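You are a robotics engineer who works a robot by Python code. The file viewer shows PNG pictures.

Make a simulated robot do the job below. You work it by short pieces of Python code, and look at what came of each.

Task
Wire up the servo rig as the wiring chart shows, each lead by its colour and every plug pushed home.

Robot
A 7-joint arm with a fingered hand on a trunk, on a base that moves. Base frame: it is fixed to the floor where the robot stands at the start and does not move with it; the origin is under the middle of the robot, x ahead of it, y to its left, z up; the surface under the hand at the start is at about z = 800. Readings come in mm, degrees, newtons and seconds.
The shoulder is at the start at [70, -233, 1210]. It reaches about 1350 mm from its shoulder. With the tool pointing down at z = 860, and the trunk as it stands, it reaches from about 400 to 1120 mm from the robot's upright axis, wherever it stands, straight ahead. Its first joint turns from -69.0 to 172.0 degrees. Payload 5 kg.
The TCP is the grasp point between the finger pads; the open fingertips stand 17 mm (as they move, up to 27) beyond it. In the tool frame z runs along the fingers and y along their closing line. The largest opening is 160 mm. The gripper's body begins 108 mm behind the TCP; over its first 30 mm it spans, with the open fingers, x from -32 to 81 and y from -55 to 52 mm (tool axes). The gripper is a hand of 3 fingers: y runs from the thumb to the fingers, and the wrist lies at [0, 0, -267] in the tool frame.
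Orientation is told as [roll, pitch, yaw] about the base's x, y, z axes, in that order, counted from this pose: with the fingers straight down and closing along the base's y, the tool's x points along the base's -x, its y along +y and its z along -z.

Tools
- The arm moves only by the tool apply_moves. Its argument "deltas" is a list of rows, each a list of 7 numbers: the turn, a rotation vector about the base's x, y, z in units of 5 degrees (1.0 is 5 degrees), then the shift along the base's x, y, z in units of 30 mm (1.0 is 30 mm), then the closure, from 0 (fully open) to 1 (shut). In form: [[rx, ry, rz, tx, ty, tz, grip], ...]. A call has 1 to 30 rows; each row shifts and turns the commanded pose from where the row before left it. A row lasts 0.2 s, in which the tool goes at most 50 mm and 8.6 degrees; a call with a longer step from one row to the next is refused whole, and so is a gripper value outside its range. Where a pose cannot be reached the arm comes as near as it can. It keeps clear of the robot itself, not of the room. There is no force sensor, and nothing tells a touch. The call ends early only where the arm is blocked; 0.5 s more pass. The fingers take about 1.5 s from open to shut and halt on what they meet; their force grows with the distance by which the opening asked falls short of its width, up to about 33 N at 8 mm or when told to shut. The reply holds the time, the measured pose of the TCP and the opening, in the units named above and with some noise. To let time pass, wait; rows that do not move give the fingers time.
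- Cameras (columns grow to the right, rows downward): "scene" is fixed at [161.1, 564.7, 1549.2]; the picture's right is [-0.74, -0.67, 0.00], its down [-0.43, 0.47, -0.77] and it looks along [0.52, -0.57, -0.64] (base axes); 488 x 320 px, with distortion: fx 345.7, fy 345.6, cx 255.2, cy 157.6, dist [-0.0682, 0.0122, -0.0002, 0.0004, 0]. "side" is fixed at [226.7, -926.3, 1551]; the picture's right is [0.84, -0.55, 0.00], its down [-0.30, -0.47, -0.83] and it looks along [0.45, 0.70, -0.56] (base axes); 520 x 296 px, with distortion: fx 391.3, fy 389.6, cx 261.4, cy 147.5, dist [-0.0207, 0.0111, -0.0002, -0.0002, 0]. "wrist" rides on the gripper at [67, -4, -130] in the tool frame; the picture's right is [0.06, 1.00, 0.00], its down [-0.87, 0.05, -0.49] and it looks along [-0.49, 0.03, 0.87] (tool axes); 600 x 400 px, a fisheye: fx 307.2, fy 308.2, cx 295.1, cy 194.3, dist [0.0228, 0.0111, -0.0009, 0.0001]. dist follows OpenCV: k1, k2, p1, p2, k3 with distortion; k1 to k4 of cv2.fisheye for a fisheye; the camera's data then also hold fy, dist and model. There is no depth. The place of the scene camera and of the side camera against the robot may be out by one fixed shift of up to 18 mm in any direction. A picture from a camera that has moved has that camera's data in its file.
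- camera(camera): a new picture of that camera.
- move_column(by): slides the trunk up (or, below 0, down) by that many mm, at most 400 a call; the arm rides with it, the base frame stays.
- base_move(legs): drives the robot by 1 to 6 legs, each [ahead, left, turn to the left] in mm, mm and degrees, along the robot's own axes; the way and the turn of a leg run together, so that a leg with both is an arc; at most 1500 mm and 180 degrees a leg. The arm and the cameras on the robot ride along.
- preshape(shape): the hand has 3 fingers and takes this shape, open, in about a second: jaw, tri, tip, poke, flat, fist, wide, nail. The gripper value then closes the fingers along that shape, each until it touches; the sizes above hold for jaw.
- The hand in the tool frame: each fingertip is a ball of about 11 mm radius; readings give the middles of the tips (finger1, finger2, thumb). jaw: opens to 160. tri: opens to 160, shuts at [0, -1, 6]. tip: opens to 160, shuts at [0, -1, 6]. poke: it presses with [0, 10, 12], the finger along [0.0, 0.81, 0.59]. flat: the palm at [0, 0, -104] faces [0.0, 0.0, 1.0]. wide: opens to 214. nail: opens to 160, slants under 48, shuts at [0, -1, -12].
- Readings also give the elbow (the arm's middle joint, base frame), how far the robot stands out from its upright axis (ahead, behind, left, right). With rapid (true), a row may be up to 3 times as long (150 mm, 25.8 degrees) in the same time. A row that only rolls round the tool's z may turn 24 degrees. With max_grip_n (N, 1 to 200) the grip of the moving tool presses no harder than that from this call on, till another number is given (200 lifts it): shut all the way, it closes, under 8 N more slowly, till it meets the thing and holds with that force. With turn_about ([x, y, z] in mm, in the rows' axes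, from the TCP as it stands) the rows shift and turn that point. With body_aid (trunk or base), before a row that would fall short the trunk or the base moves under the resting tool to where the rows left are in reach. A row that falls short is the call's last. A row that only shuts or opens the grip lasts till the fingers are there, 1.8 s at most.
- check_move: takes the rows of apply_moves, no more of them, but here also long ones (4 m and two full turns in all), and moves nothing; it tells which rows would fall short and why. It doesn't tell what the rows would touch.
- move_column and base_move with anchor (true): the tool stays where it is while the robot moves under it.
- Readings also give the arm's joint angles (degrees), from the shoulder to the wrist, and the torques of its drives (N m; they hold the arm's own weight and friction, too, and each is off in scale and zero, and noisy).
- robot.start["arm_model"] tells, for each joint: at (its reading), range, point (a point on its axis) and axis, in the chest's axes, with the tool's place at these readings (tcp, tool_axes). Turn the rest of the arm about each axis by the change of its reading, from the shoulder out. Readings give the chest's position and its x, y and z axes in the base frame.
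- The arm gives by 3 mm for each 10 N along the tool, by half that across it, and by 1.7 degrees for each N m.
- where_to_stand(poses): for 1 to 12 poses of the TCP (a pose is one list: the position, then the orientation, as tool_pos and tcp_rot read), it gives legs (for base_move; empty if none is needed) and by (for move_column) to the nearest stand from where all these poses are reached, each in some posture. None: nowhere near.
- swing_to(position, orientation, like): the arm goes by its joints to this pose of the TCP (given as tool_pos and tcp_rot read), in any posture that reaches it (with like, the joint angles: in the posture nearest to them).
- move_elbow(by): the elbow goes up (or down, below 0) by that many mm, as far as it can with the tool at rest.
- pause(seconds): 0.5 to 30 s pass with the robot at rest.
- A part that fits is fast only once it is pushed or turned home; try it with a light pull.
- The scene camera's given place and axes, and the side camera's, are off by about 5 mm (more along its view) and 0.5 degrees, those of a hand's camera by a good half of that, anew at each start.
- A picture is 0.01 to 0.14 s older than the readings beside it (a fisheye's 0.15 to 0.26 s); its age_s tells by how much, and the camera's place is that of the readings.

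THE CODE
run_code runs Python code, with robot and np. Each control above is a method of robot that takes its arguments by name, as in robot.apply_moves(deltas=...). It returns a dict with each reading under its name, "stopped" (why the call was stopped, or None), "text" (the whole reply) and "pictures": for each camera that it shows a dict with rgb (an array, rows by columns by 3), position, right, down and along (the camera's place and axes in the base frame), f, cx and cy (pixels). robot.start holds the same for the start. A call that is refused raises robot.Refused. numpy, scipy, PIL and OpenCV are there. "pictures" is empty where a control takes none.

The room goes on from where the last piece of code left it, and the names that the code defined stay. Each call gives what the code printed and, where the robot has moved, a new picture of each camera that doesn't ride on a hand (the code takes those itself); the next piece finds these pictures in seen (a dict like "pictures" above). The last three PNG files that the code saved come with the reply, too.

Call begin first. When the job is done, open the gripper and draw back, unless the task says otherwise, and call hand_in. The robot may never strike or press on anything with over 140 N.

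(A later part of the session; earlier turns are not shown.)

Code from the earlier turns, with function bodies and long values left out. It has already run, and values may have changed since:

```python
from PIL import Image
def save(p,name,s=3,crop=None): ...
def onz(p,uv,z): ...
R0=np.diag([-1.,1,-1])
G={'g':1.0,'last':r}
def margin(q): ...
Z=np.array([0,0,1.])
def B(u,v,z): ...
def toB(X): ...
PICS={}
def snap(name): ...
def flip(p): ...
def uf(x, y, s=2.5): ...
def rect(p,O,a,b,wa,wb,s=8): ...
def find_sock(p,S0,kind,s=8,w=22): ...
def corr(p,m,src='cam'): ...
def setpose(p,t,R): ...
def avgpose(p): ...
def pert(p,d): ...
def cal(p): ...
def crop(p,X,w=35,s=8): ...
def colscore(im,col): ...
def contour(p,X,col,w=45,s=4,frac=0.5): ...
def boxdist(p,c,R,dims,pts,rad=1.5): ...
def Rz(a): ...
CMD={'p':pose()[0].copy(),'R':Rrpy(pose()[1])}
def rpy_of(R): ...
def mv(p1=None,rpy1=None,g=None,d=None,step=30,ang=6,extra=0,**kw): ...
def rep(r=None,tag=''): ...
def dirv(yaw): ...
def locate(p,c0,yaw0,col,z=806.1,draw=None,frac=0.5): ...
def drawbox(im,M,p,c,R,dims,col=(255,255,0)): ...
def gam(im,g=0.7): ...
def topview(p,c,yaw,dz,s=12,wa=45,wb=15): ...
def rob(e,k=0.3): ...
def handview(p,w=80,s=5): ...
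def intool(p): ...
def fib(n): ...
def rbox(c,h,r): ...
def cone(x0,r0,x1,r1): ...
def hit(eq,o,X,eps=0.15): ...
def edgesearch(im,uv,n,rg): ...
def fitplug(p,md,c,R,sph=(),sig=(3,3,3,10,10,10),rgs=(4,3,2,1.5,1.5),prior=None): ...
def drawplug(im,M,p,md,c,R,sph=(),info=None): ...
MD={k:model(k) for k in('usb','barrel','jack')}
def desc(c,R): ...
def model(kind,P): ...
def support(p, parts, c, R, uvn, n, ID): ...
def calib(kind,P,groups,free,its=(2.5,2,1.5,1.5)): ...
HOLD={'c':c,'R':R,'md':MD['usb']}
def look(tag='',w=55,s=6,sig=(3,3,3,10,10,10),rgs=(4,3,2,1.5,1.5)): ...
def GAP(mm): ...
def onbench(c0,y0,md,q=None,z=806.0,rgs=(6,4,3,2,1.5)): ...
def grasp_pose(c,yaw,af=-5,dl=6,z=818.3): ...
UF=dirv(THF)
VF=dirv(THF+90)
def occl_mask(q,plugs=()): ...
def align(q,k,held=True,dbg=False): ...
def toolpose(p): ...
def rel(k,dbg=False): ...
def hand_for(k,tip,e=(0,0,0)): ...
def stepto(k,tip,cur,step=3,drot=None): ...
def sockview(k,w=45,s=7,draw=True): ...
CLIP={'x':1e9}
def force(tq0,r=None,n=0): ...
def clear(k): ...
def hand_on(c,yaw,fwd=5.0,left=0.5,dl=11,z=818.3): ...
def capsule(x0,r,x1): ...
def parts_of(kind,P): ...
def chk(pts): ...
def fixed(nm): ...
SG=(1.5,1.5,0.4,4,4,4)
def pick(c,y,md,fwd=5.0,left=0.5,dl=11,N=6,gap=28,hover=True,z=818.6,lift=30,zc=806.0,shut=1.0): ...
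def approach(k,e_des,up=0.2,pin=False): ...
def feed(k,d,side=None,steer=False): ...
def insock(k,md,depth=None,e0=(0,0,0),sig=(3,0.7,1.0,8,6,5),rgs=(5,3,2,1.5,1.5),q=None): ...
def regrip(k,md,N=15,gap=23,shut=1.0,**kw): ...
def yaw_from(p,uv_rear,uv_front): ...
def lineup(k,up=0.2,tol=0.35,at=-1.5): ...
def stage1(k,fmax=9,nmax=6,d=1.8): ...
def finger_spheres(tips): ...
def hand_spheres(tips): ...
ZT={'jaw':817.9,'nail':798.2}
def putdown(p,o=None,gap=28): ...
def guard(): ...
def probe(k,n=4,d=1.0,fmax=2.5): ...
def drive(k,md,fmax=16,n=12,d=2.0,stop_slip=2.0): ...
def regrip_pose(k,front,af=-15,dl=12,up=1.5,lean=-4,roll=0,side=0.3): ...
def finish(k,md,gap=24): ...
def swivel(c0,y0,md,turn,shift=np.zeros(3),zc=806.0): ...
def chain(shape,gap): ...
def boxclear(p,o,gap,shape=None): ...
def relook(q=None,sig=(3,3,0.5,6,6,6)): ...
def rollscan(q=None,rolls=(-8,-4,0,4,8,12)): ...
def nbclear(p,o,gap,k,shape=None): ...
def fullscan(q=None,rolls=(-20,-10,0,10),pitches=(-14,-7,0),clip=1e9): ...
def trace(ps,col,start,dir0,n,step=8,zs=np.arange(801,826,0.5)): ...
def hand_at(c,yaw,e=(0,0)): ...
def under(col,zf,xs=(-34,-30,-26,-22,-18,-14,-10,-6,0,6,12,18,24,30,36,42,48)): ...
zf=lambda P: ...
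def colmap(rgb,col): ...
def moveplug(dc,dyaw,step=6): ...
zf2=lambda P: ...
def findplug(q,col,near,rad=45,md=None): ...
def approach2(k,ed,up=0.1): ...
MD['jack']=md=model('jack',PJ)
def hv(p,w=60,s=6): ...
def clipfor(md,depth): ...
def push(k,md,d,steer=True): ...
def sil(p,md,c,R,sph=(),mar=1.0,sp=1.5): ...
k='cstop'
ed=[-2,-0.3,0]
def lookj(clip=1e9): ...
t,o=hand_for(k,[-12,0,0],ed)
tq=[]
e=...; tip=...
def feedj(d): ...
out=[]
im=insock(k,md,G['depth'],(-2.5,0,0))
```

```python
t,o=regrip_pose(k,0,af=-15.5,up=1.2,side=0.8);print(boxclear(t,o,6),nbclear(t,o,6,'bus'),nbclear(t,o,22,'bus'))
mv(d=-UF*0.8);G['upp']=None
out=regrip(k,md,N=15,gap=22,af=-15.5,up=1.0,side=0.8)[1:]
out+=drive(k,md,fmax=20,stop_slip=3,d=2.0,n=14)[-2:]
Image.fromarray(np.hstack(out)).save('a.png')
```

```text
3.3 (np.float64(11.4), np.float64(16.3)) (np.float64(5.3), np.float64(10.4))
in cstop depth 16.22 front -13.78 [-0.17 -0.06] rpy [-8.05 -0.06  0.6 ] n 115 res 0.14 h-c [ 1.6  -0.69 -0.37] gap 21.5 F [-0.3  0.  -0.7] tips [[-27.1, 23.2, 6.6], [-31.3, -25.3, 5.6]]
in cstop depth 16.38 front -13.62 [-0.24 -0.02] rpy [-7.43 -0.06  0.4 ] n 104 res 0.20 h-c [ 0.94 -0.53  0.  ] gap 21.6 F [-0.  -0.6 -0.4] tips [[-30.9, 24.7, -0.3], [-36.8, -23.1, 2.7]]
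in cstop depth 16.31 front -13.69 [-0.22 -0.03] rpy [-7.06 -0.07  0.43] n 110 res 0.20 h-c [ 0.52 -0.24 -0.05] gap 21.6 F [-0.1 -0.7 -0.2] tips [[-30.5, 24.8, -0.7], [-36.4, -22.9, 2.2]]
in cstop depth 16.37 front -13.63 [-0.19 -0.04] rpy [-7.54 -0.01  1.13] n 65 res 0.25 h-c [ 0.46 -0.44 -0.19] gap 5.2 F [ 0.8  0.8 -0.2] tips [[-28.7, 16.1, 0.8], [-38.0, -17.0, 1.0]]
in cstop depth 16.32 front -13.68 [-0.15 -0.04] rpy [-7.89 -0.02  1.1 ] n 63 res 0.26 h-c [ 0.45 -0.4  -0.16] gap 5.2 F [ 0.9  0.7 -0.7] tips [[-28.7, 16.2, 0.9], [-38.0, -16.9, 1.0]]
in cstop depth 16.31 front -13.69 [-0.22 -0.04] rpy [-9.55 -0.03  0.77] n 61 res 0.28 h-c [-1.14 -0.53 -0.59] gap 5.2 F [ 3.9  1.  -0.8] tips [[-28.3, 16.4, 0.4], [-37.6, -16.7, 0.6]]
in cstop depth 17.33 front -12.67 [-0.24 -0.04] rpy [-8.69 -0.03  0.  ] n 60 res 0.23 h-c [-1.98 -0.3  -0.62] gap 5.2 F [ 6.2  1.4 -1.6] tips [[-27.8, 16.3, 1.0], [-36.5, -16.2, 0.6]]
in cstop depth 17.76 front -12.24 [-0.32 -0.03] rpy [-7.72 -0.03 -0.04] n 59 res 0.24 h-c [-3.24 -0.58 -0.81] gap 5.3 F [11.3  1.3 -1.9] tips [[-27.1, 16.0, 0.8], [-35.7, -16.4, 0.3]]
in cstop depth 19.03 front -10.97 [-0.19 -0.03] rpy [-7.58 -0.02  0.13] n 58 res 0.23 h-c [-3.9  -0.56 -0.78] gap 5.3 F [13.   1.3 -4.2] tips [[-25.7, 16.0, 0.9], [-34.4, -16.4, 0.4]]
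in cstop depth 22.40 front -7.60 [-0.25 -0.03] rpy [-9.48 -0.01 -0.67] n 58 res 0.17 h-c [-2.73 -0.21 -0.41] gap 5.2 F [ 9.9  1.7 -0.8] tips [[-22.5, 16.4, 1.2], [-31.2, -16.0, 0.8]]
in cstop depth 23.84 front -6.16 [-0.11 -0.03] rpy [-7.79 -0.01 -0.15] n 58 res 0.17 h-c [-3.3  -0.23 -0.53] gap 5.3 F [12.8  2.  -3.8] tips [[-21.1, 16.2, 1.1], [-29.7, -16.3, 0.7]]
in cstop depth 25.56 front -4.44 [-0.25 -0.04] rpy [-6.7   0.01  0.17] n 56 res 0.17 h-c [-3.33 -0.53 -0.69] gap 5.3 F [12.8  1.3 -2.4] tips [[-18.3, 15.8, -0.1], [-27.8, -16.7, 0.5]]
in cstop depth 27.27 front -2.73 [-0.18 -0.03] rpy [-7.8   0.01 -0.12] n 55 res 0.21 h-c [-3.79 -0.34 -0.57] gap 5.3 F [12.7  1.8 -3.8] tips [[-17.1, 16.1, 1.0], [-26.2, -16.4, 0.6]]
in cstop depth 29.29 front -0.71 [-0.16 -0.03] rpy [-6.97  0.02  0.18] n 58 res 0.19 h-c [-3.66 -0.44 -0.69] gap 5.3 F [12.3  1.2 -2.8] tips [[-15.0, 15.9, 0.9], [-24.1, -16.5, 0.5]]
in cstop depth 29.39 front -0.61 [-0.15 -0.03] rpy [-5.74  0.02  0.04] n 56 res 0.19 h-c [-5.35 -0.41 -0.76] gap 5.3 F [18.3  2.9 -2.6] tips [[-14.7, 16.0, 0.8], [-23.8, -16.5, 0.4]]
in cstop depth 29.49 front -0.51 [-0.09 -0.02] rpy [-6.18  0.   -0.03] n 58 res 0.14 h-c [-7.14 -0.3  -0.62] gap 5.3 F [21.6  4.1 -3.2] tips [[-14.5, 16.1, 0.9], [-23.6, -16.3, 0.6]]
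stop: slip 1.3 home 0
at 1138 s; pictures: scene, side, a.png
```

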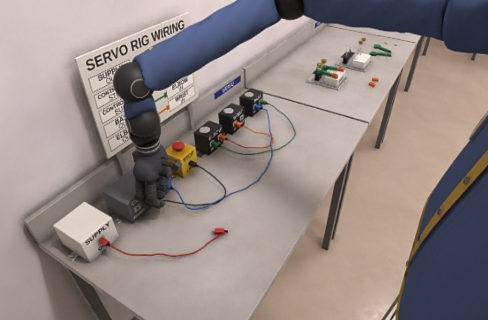

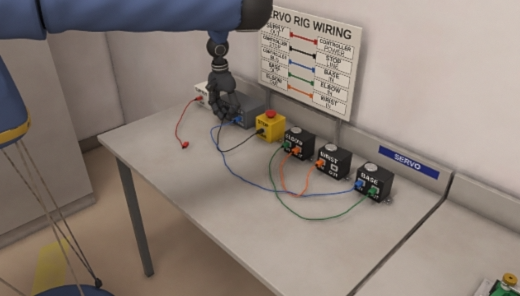

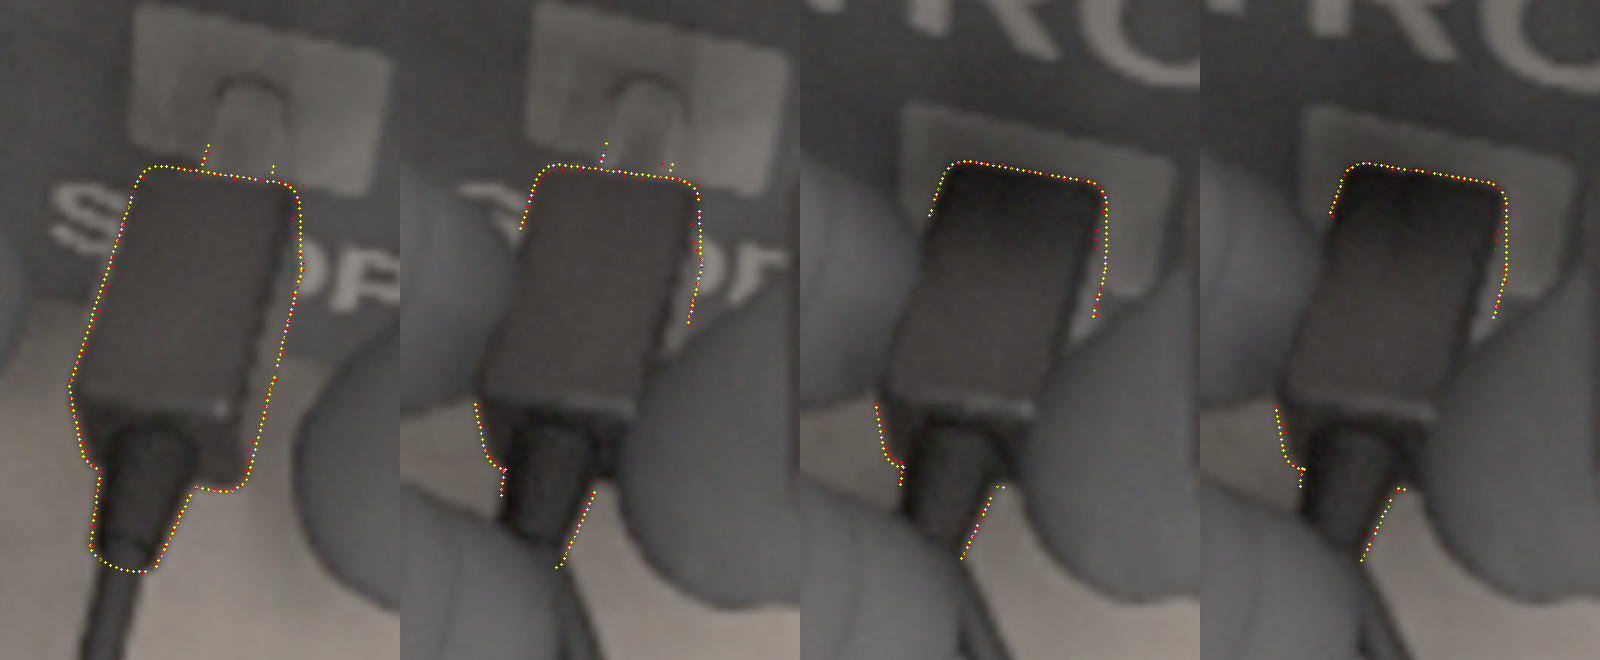

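```python
out=[]
for i in range(2):
    mv(d=UF*1.6+Z*0.35-VF*0.3,step=2);out.append(insock(k,md,None,G['e']))
    print(boxclear(G['t'],rpy_of(G['Rt']@R0),5))
out+=finish(k,md,gap=22)[1:]
Image.fromarray(np.hstack(out)).save('a.png')
```

```text
in cstop depth 29.49 front -0.51 [-0.11 -0.03] rpy [-6.83  0.01 -0.12] n 55 res 0.17 h-c [-8.45 -0.01 -0.94] gap 5.3 F [26.2  3.4 -2.8] tips [[-13.9, 15.9, -0.0], [-23.4, -16.4, 0.6]]
2.6
in cstop depth 29.56 front -0.44 [-0.19 -0.03] rpy [-7.89  0.01 -0.28] n 53 res 0.19 h-c [-9.47  0.09 -1.52] gap 5.4 F [30.8  2.3 -4.5] tips [[-13.4, 15.8, -0.3], [-22.8, -15.7, 0.0]]
2.1
in cstop depth 29.66 front -0.34 [-0.18 -0.03] rpy [-7.66  0.01 -0.27] n 53 res 0.18 h-c [-4.91  0.05 -1.22] gap 5.4 F [19.3  2.3 -1.4] tips [[-13.8, 15.7, 0.1], [-22.6, -17.4, 0.4]]
in cstop depth 29.89 front -0.11 [-0.15 -0.03] rpy [-7.7   0.01 -0.06] n 59 res 0.19 h-c [-0.62 -0.01 -0.72] gap 5.3 F [4.1 1.6 1.9] tips [[-14.4, 15.7, 0.7], [-23.3, -17.4, 0.9]]
in cstop depth 30.00 front 0.00 [-0.14 -0.02] rpy [-7.91  0.01 -0.43] n 62 res 0.15 h-c [ 0.98  0.19 -0.3 ] gap 5.3 F [-1.9  1.   2. ] tips [[-14.7, 15.8, 1.1], [-23.6, -17.2, 1.3]]
in cstop depth 30.25 front 0.25 [-0.11 -0.04] rpy [-6.65  0.02 -0.51] n 111 res 0.16 h-c [ 0.91  0.6  -0.31] gap 23.1 F [ 0.2  0.1 -0.2] tips [[-16.2, 24.1, 1.3], [-22.6, -22.1, 3.6]]
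in cstop depth 30.11 front 0.11 [-0.22 -0.03] rpy [-6.15  0.02 -0.66] n 90 res 0.17 h-c [ 0.96  0.02 -0.21] gap 23.1 F [0.2 0.  0.1] tips [[-22.2, 23.5, 31.4], [-28.5, -22.7, 33.7]]
at 1148 s; pictures: scene, side, a.png
```

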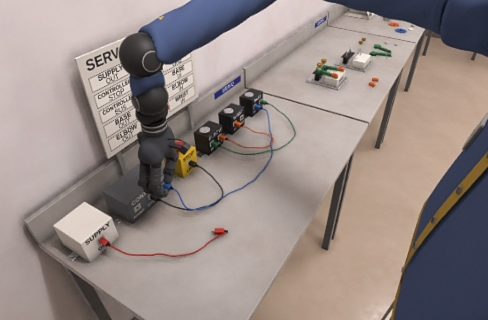

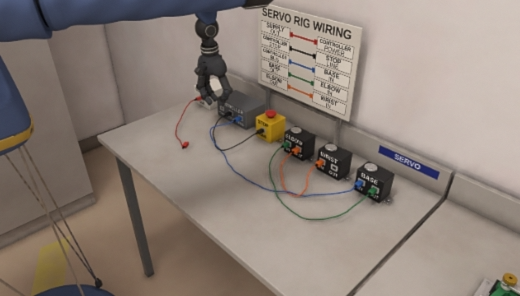

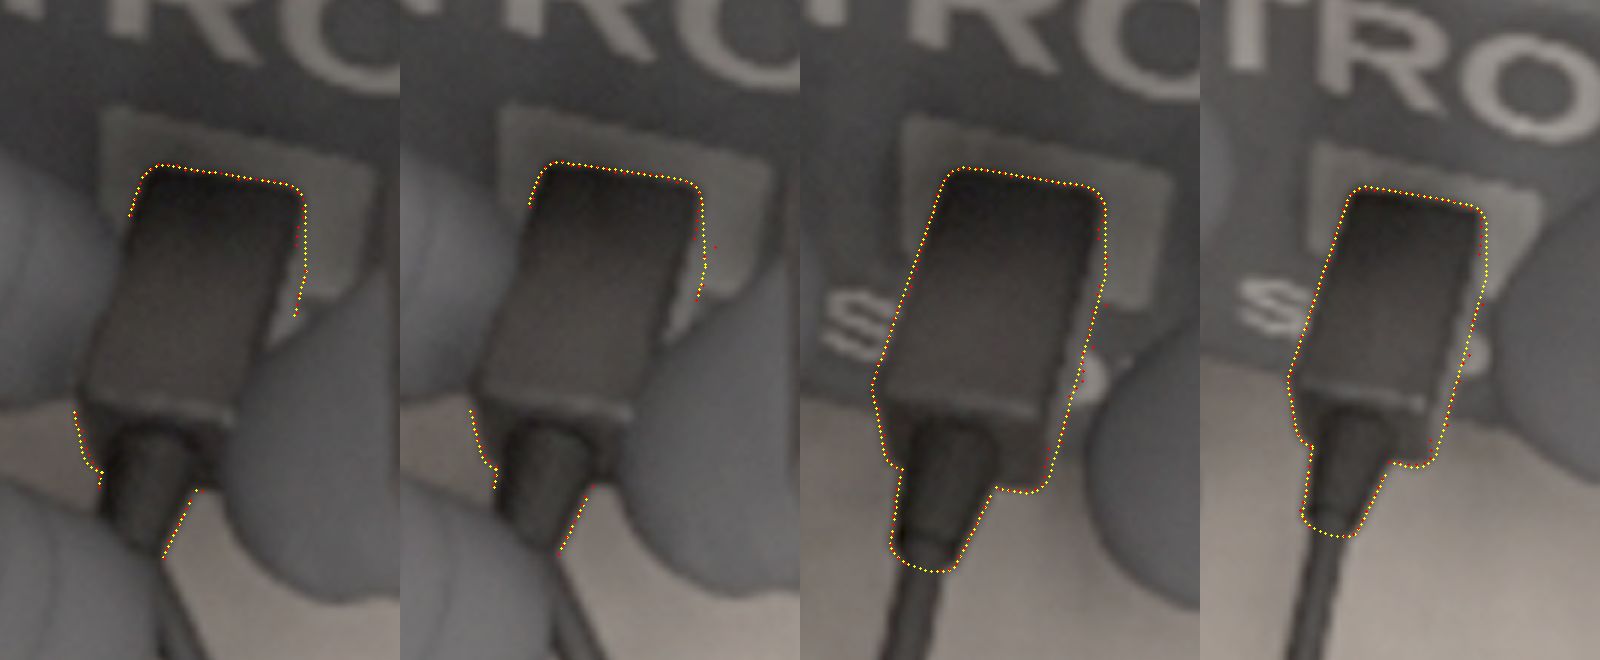

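```python
md=MD['barrel'];CLIP['x']=1e9;G['upp']=None
p=cal(PICS['ov5']);c0=onz(p,[uf(934,690)],807)[0];y0=yaw_from(p,uf(882,733),uf(972,657));c0[2]=806;print(toB(c0),y0)
mv(B(700,60,910),[0,0,25],ang=8)
r=robot.preshape(shape='nail');G['last']=r;G['g']=0;G['shape']='nail'
gp,go=hand_on(c0,y0,10,0,0,845);mv(gp,go,GAP(60),ang=8)
q=snap('rd');c,y,im=onbench(c0,y0,md,q);save(flip(q),'c.png',2);Image.fromarray(im).save('a.png')
```

```text
[647.68  48.87 806.  ] 41.35857862345903
bench plug [646.33  47.73 805.98] [-0.12  0.1  41.33] n 132 res 0.14
at 1152 s; pictures: scene, side, c.png, a.png
```

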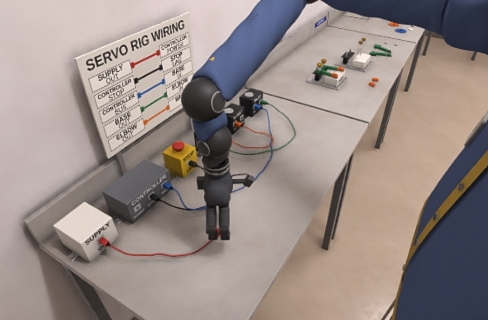

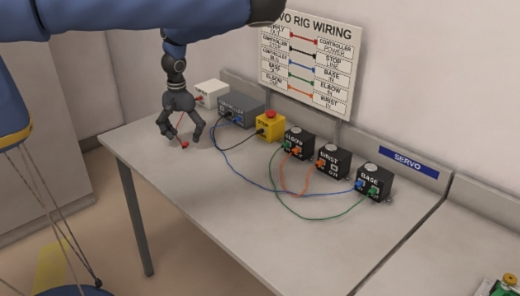

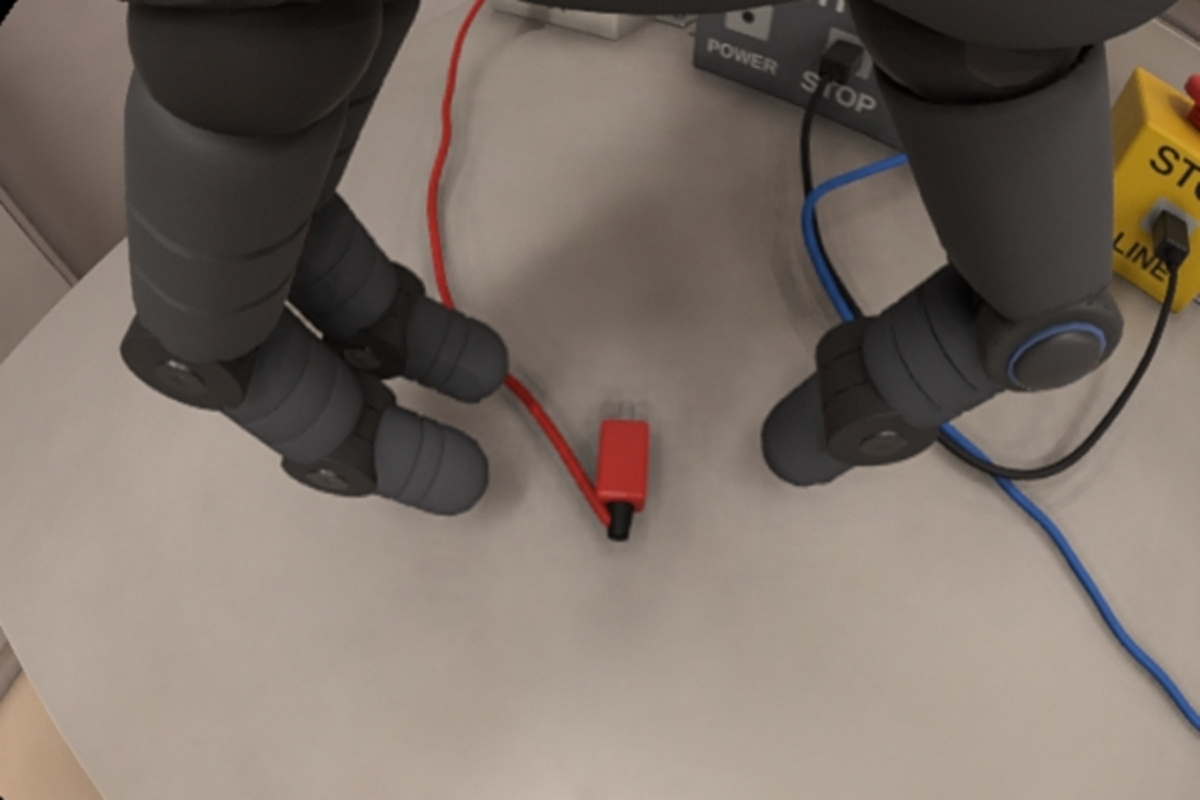

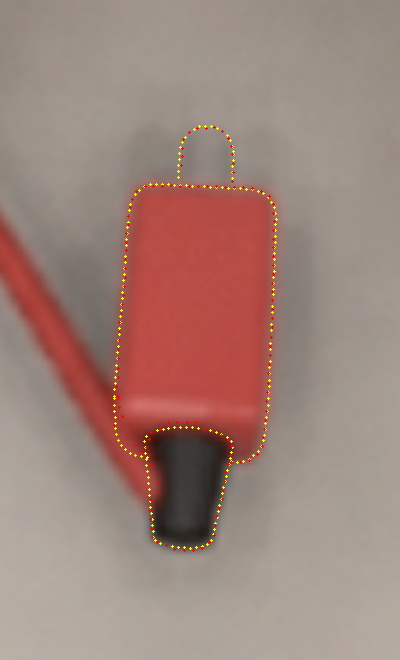

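```python
gp,go=hand_on(c,y,2,-1,5,ZT['nail']+5.5)
print(chk([(gp,go),(gp+B(-15,-30,0),[0,0,go[2]-115])]))
c,y,out=swivel(c,y,md,-115)
Image.fromarray(np.hstack(out)).save('a.png');save(flip(G['q']),'c.png',2)
```

```text
every row is in reach
True
bench plug [646.83  48.38 806.01] [-0.16 -0.09 41.32] n 141 res 0.15
11.3
bench plug [628.15  13.62 806.  ] [  0.02   0.04 -75.83] n 42 res 0.19
at 1164 s; pictures: scene, side, a.png, c.png
```

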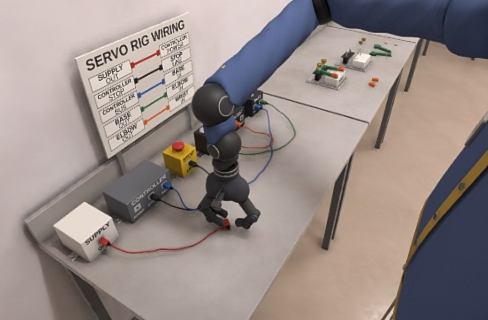

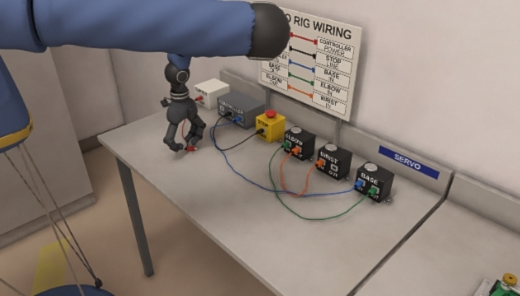

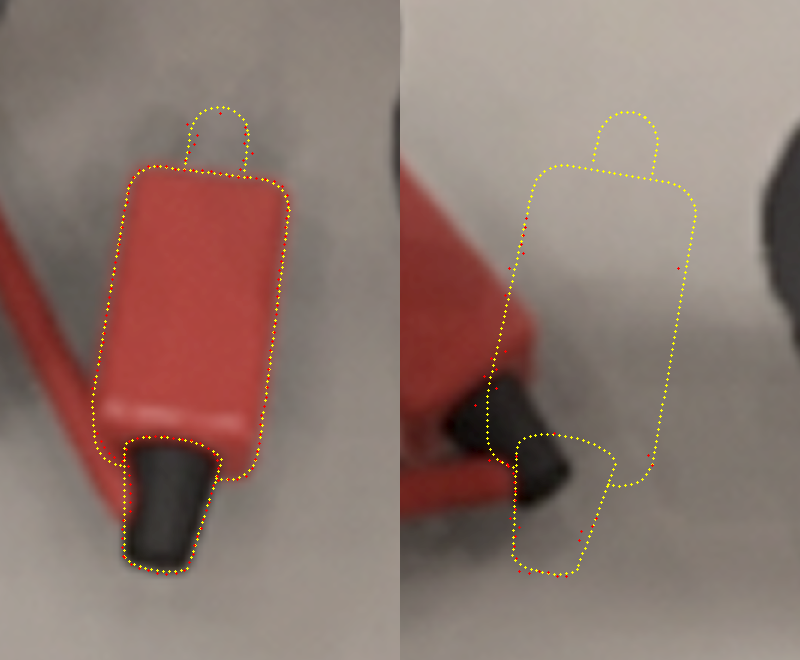

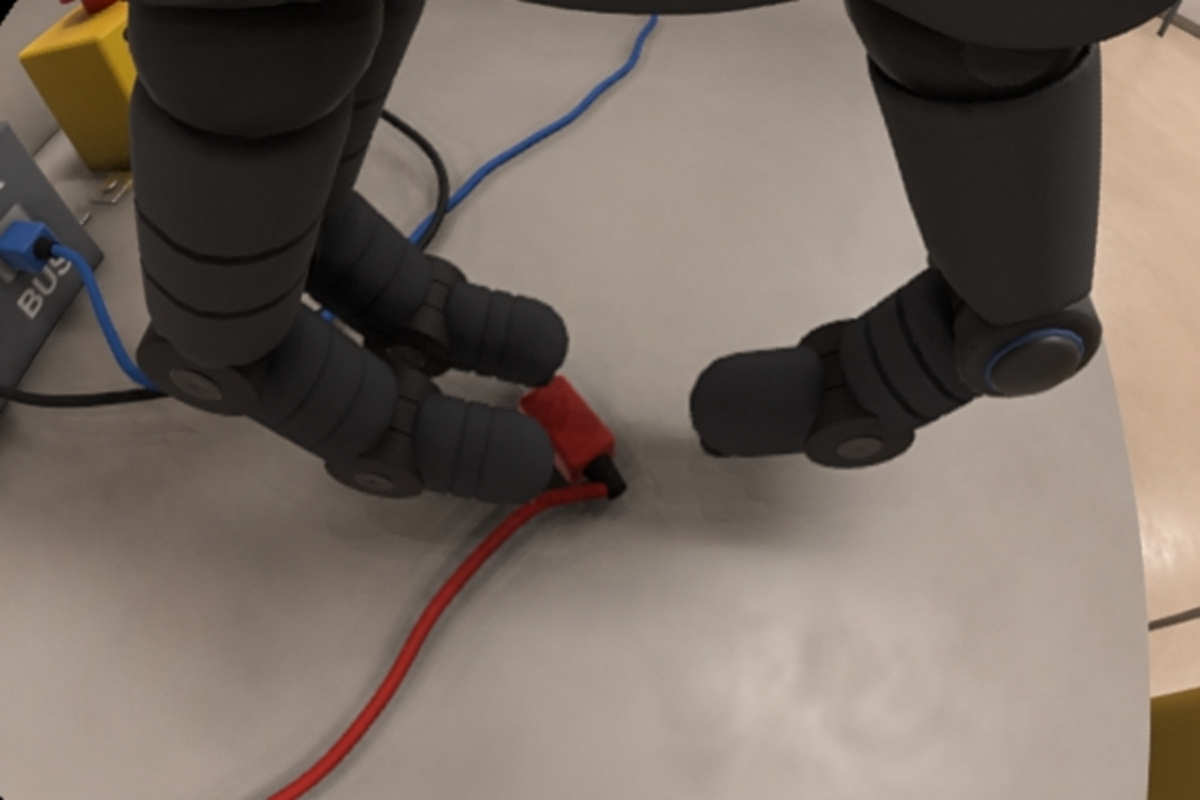

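```python
p=cal(G['q']);c0=onz(p,[uf(567,428,2)],807)[0];y0=yaw_from(p,uf(617,490,2),uf(545,392,2));c0[2]=806;print(toB(c0),y0)
mv(d=[0,0,70],step=20)
r=robot.preshape(shape='jaw');G['last']=r;G['g']=0;G['shape']='jaw'
gp,go=hand_on(c0,y0,11.5,-1.5,15,ZT['jaw']+22);mv(gp,go,GAP(50),ang=8)
q=snap('rd');c,y,im=onbench(c0,y0,md,q);save(flip(q),'c.png',2);Image.fromarray(im).save('a.png')
```

```text
[645.84  15.61 806.  ] -30.567198695043775
bench plug [645.44  13.82 805.98] [  0.33   0.26 -27.76] n 135 res 0.16
at 1168 s; pictures: scene, side, c.png, a.png
```

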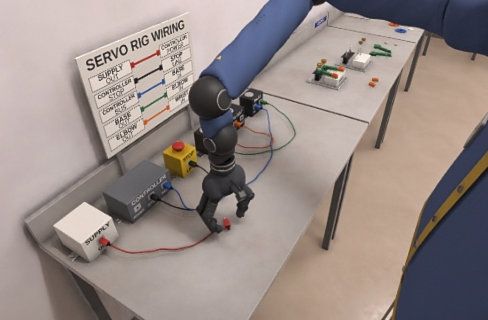

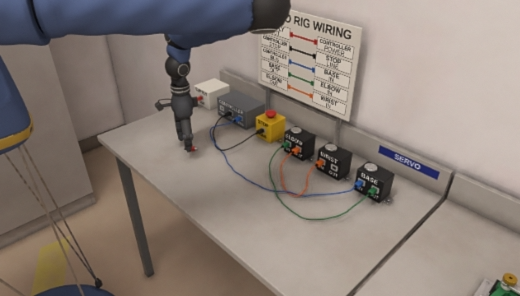

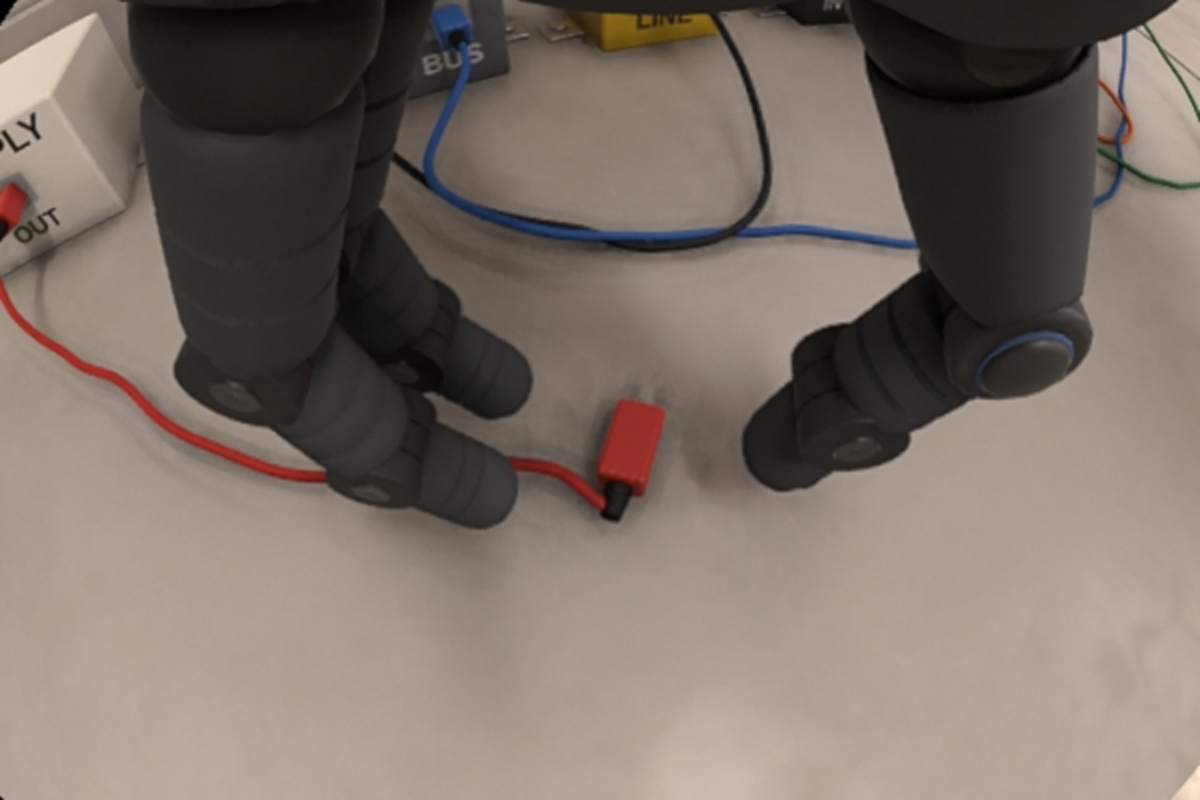

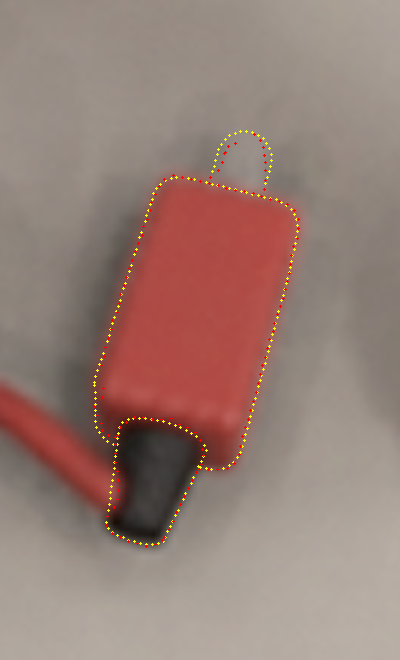

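```python
HOLD['gap0']=None
gp,go=hand_on(c,y,10.8,-1.7,15,ZT['jaw']+22);mv(gp,go,GAP(23))
out=pick(c,y,md,fwd=10.8,left=-1.7,dl=15,N=8,z=817.0,gap=23,lift=0,shut=GAP(5.0),hover=False)
mv(d=[0,0,6],step=4);out.append(look('up',sig=(2,2,0.4,8,8,8)));HOLD['gap0']=G['last']['finger_gap']
save(flip(G['q']),'b.png',2)
z=CMD['p'][2]
path=[(B(632,18,z),[0,0,-55]),(B(625,15,z),[0,0,-95])]
if chk(path):
    for p_,o_ in path: mv(p_,o_,step=8,ang=7)
    out.append(look(sig=SG));guard()
Image.fromarray(np.hstack(out)).save('a.png');save(flip(G['q']),'c.png',2)
```

```text
bench plug [645.54  14.44 806.01] [ -0.42   0.16 -28.08] n 137 res 0.17
bench plug [645.28  13.45 806.06] [ -0.48   0.15 -28.47] n 148 res 0.21
bench plug [645.72  13.65 806.09] [ -0.48  -0.09 -28.34] n 153 res 0.22
before closing fwd,left,up [ 11.17  -2.52 -12.74] rpy [ -0.04   0.16 -15.13] z 818.8
closed t 1174.4 fwd,left,up [ 11.92  -1.89 -12.66] rpy [ -2.4   -0.92 -16.02] n 91 res 0.23 gap 8.1 [[15.4, 13.4, 5.8], [-15.2, 14.6, 6.1], [-0.2, -16.2, 4.2]]
up t 1175.7 fwd,left,up [ 12.08  -2.01 -12.6 ] rpy [ -8.4   -6.03 -17.62] n 81 res 0.17 gap 7.0 [[14.7, 11.1, 6.1], [-15.2, 15.3, 7.1], [0.1, -14.4, 4.6]]
would fall short: row 4 (row 4: joint 5, 7 at its end (1 is at the shoulder); short by 3.0 mm and 12.0 degrees; another posture of the arm reaches the last pose; with body_aid the robot looks for a place from which the rows are in reach)
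at 1176 s; pictures: scene, side, b.png, a.png, c.png
```

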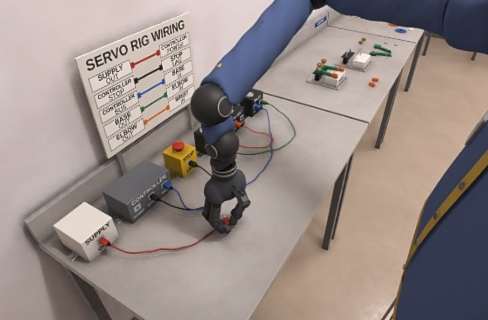

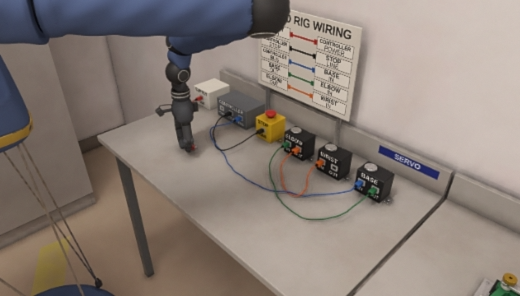

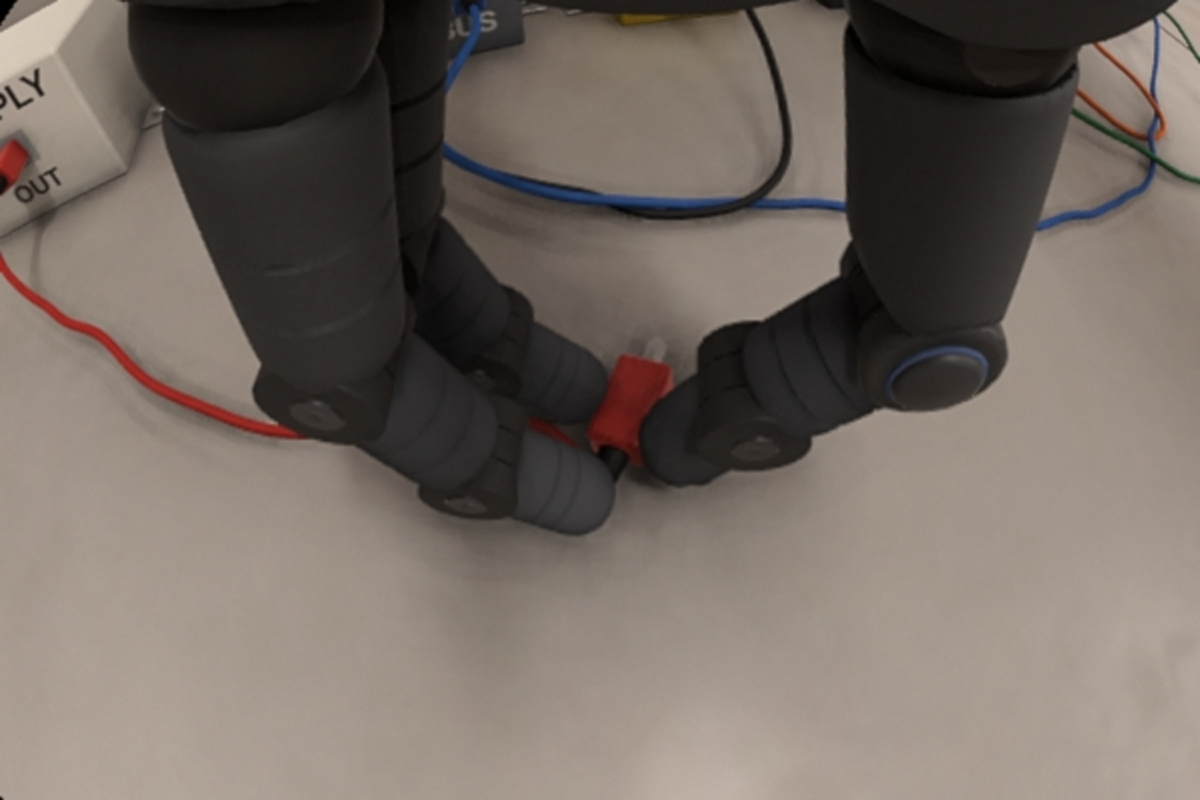

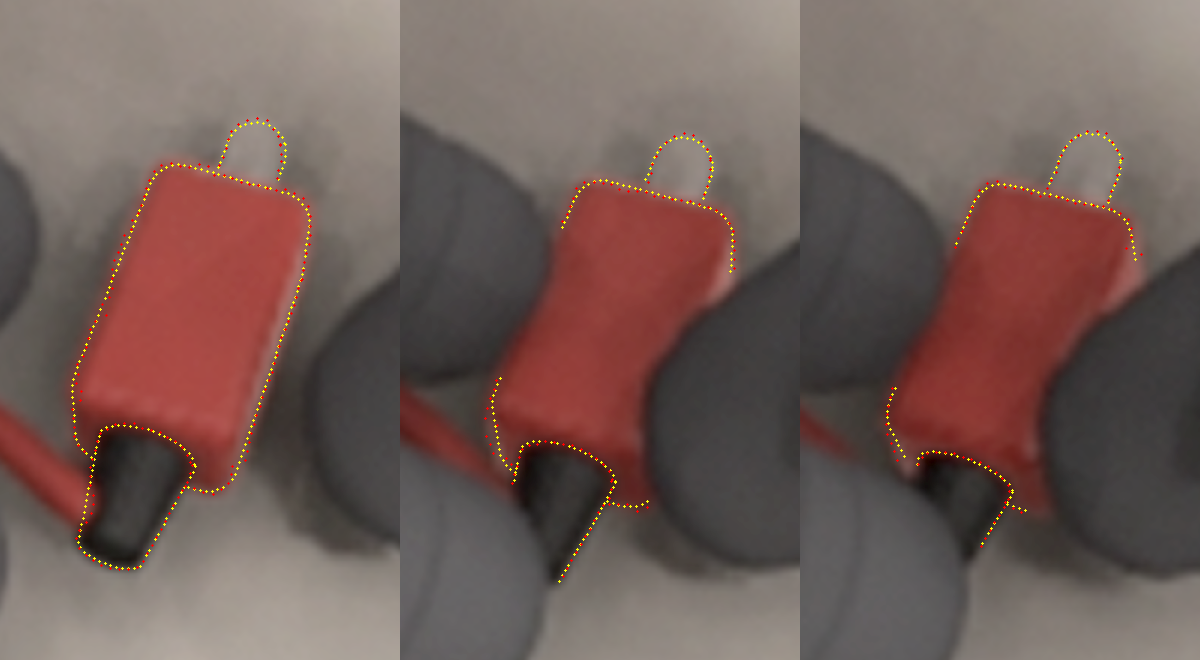

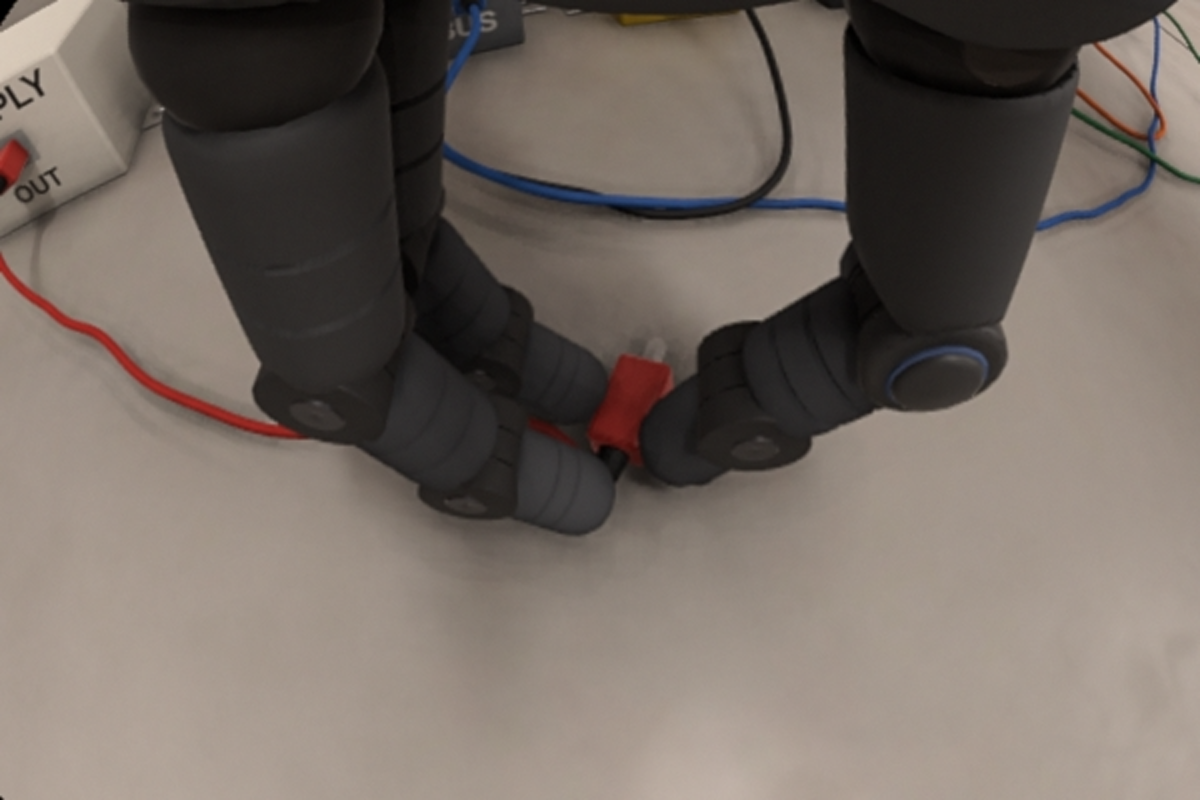

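```python
mv(d=[0,0,-4.5],step=3);mv(g=GAP(24));mv(d=[0,0,75],step=15)
r=robot.preshape(shape='nail');G['last']=r;G['g']=0;G['shape']='nail'
gp,go=hand_on(c,y,12.3,-2.5,13,ZT['nail']+28);mv(gp,go,GAP(26),ang=8)
q=snap('rd');c0,y0=findplug(q,'red',c,rad=35);c,y,im=onbench(c0,y,md,q);save(flip(q),'c.png',2);Image.fromarray(im).save('a.png')
```

```text
found [646.57  14.51 806.  ] -70.3
bench plug [646.21  14.82 806.05] [ -0.12  -0.04 -27.46] n 143 res 0.21
at 1182 s; pictures: scene, side, c.png, a.png
```

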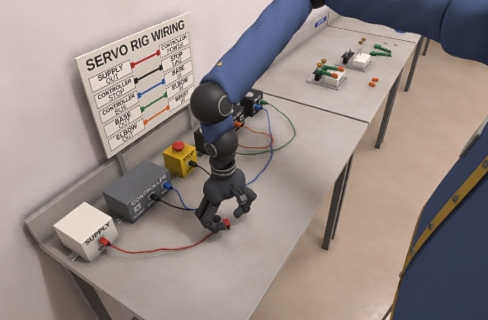

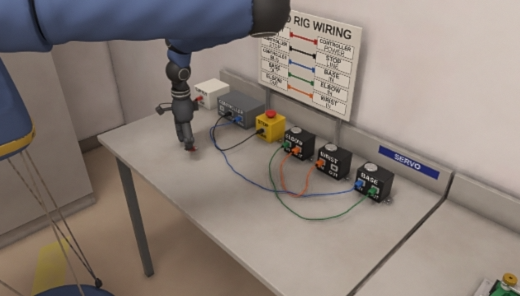

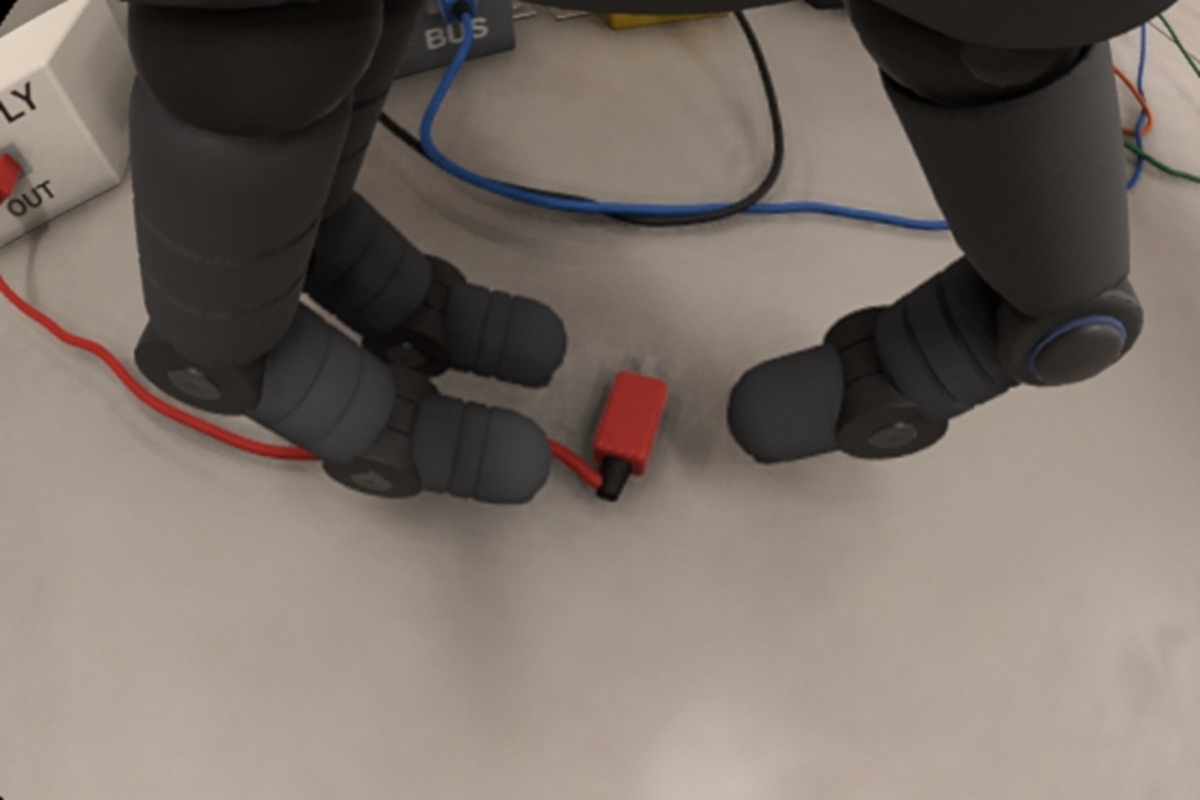

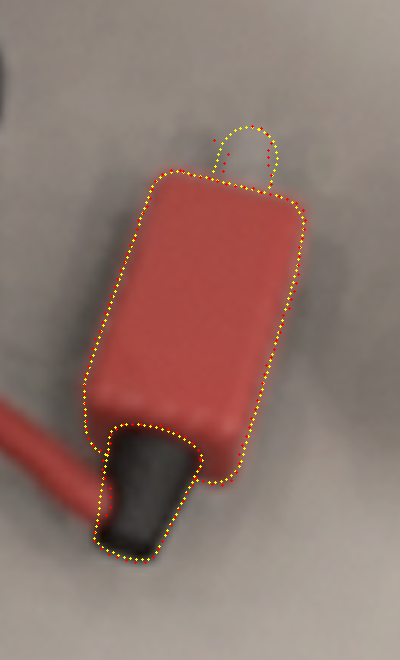

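```python
HOLD['gap0']=None
out=pick(c,y,md,fwd=12.3,left=-2.5,dl=13,N=8,z=ZT['nail']-0.3,shut=GAP(3.5),gap=25,hover=False,lift=16)
HOLD['gap0']=G['last']['finger_gap'];save(flip(G['q']),'b.png',2)
mv(B(660,50,836),[0,0,0],step=10,ang=5);out.append(look(sig=SG));guard()
Image.fromarray(np.hstack(out)).save('a.png');save(flip(G['q']),'c.png',2)
```

```text
bench plug [646.03  14.7  806.1 ] [ -0.68   0.05 -28.03] n 144 res 0.24
bench plug [645.9   13.64 806.08] [ -0.9    0.21 -27.8 ] n 163 res 0.25
bench plug [646.32  14.98 806.06] [ -0.78   0.21 -26.43] n 165 res 0.26
before closing fwd,left,up [12.95 -2.42  7.61] rpy [  0.     0.03 -11.5 ] z 798.4
closed t 1187.6 fwd,left,up [12.81 -2.43  7.47] rpy [ -2.53   0.53 -14.37] n 106 res 0.22 gap 7.1 [[15.4, 12.0, -11.8], [-14.4, 15.2, -12.0], [-0.1, -17.2, -12.9]]
lifted t 1190.5 fwd,left,up [12.6  -2.27  7.59] rpy [ -3.61   0.17 -14.4 ] n 101 res 0.18 gap 6.6 [[15.4, 12.0, -11.8], [-15.1, 14.0, -10.9], [-0.1, -17.2, -12.9]]
 t 1192.4 fwd,left,up [12.55 -2.29  7.7 ] rpy [ -3.21  -0.07 -14.61] n 99 res 0.17 gap 6.6 [[15.4, 12.0, -11.8], [-15.1, 14.0, -10.9], [-0.1, -17.2, -12.9]]
at 1192 s; pictures: scene, side, b.png, a.png, c.png
```

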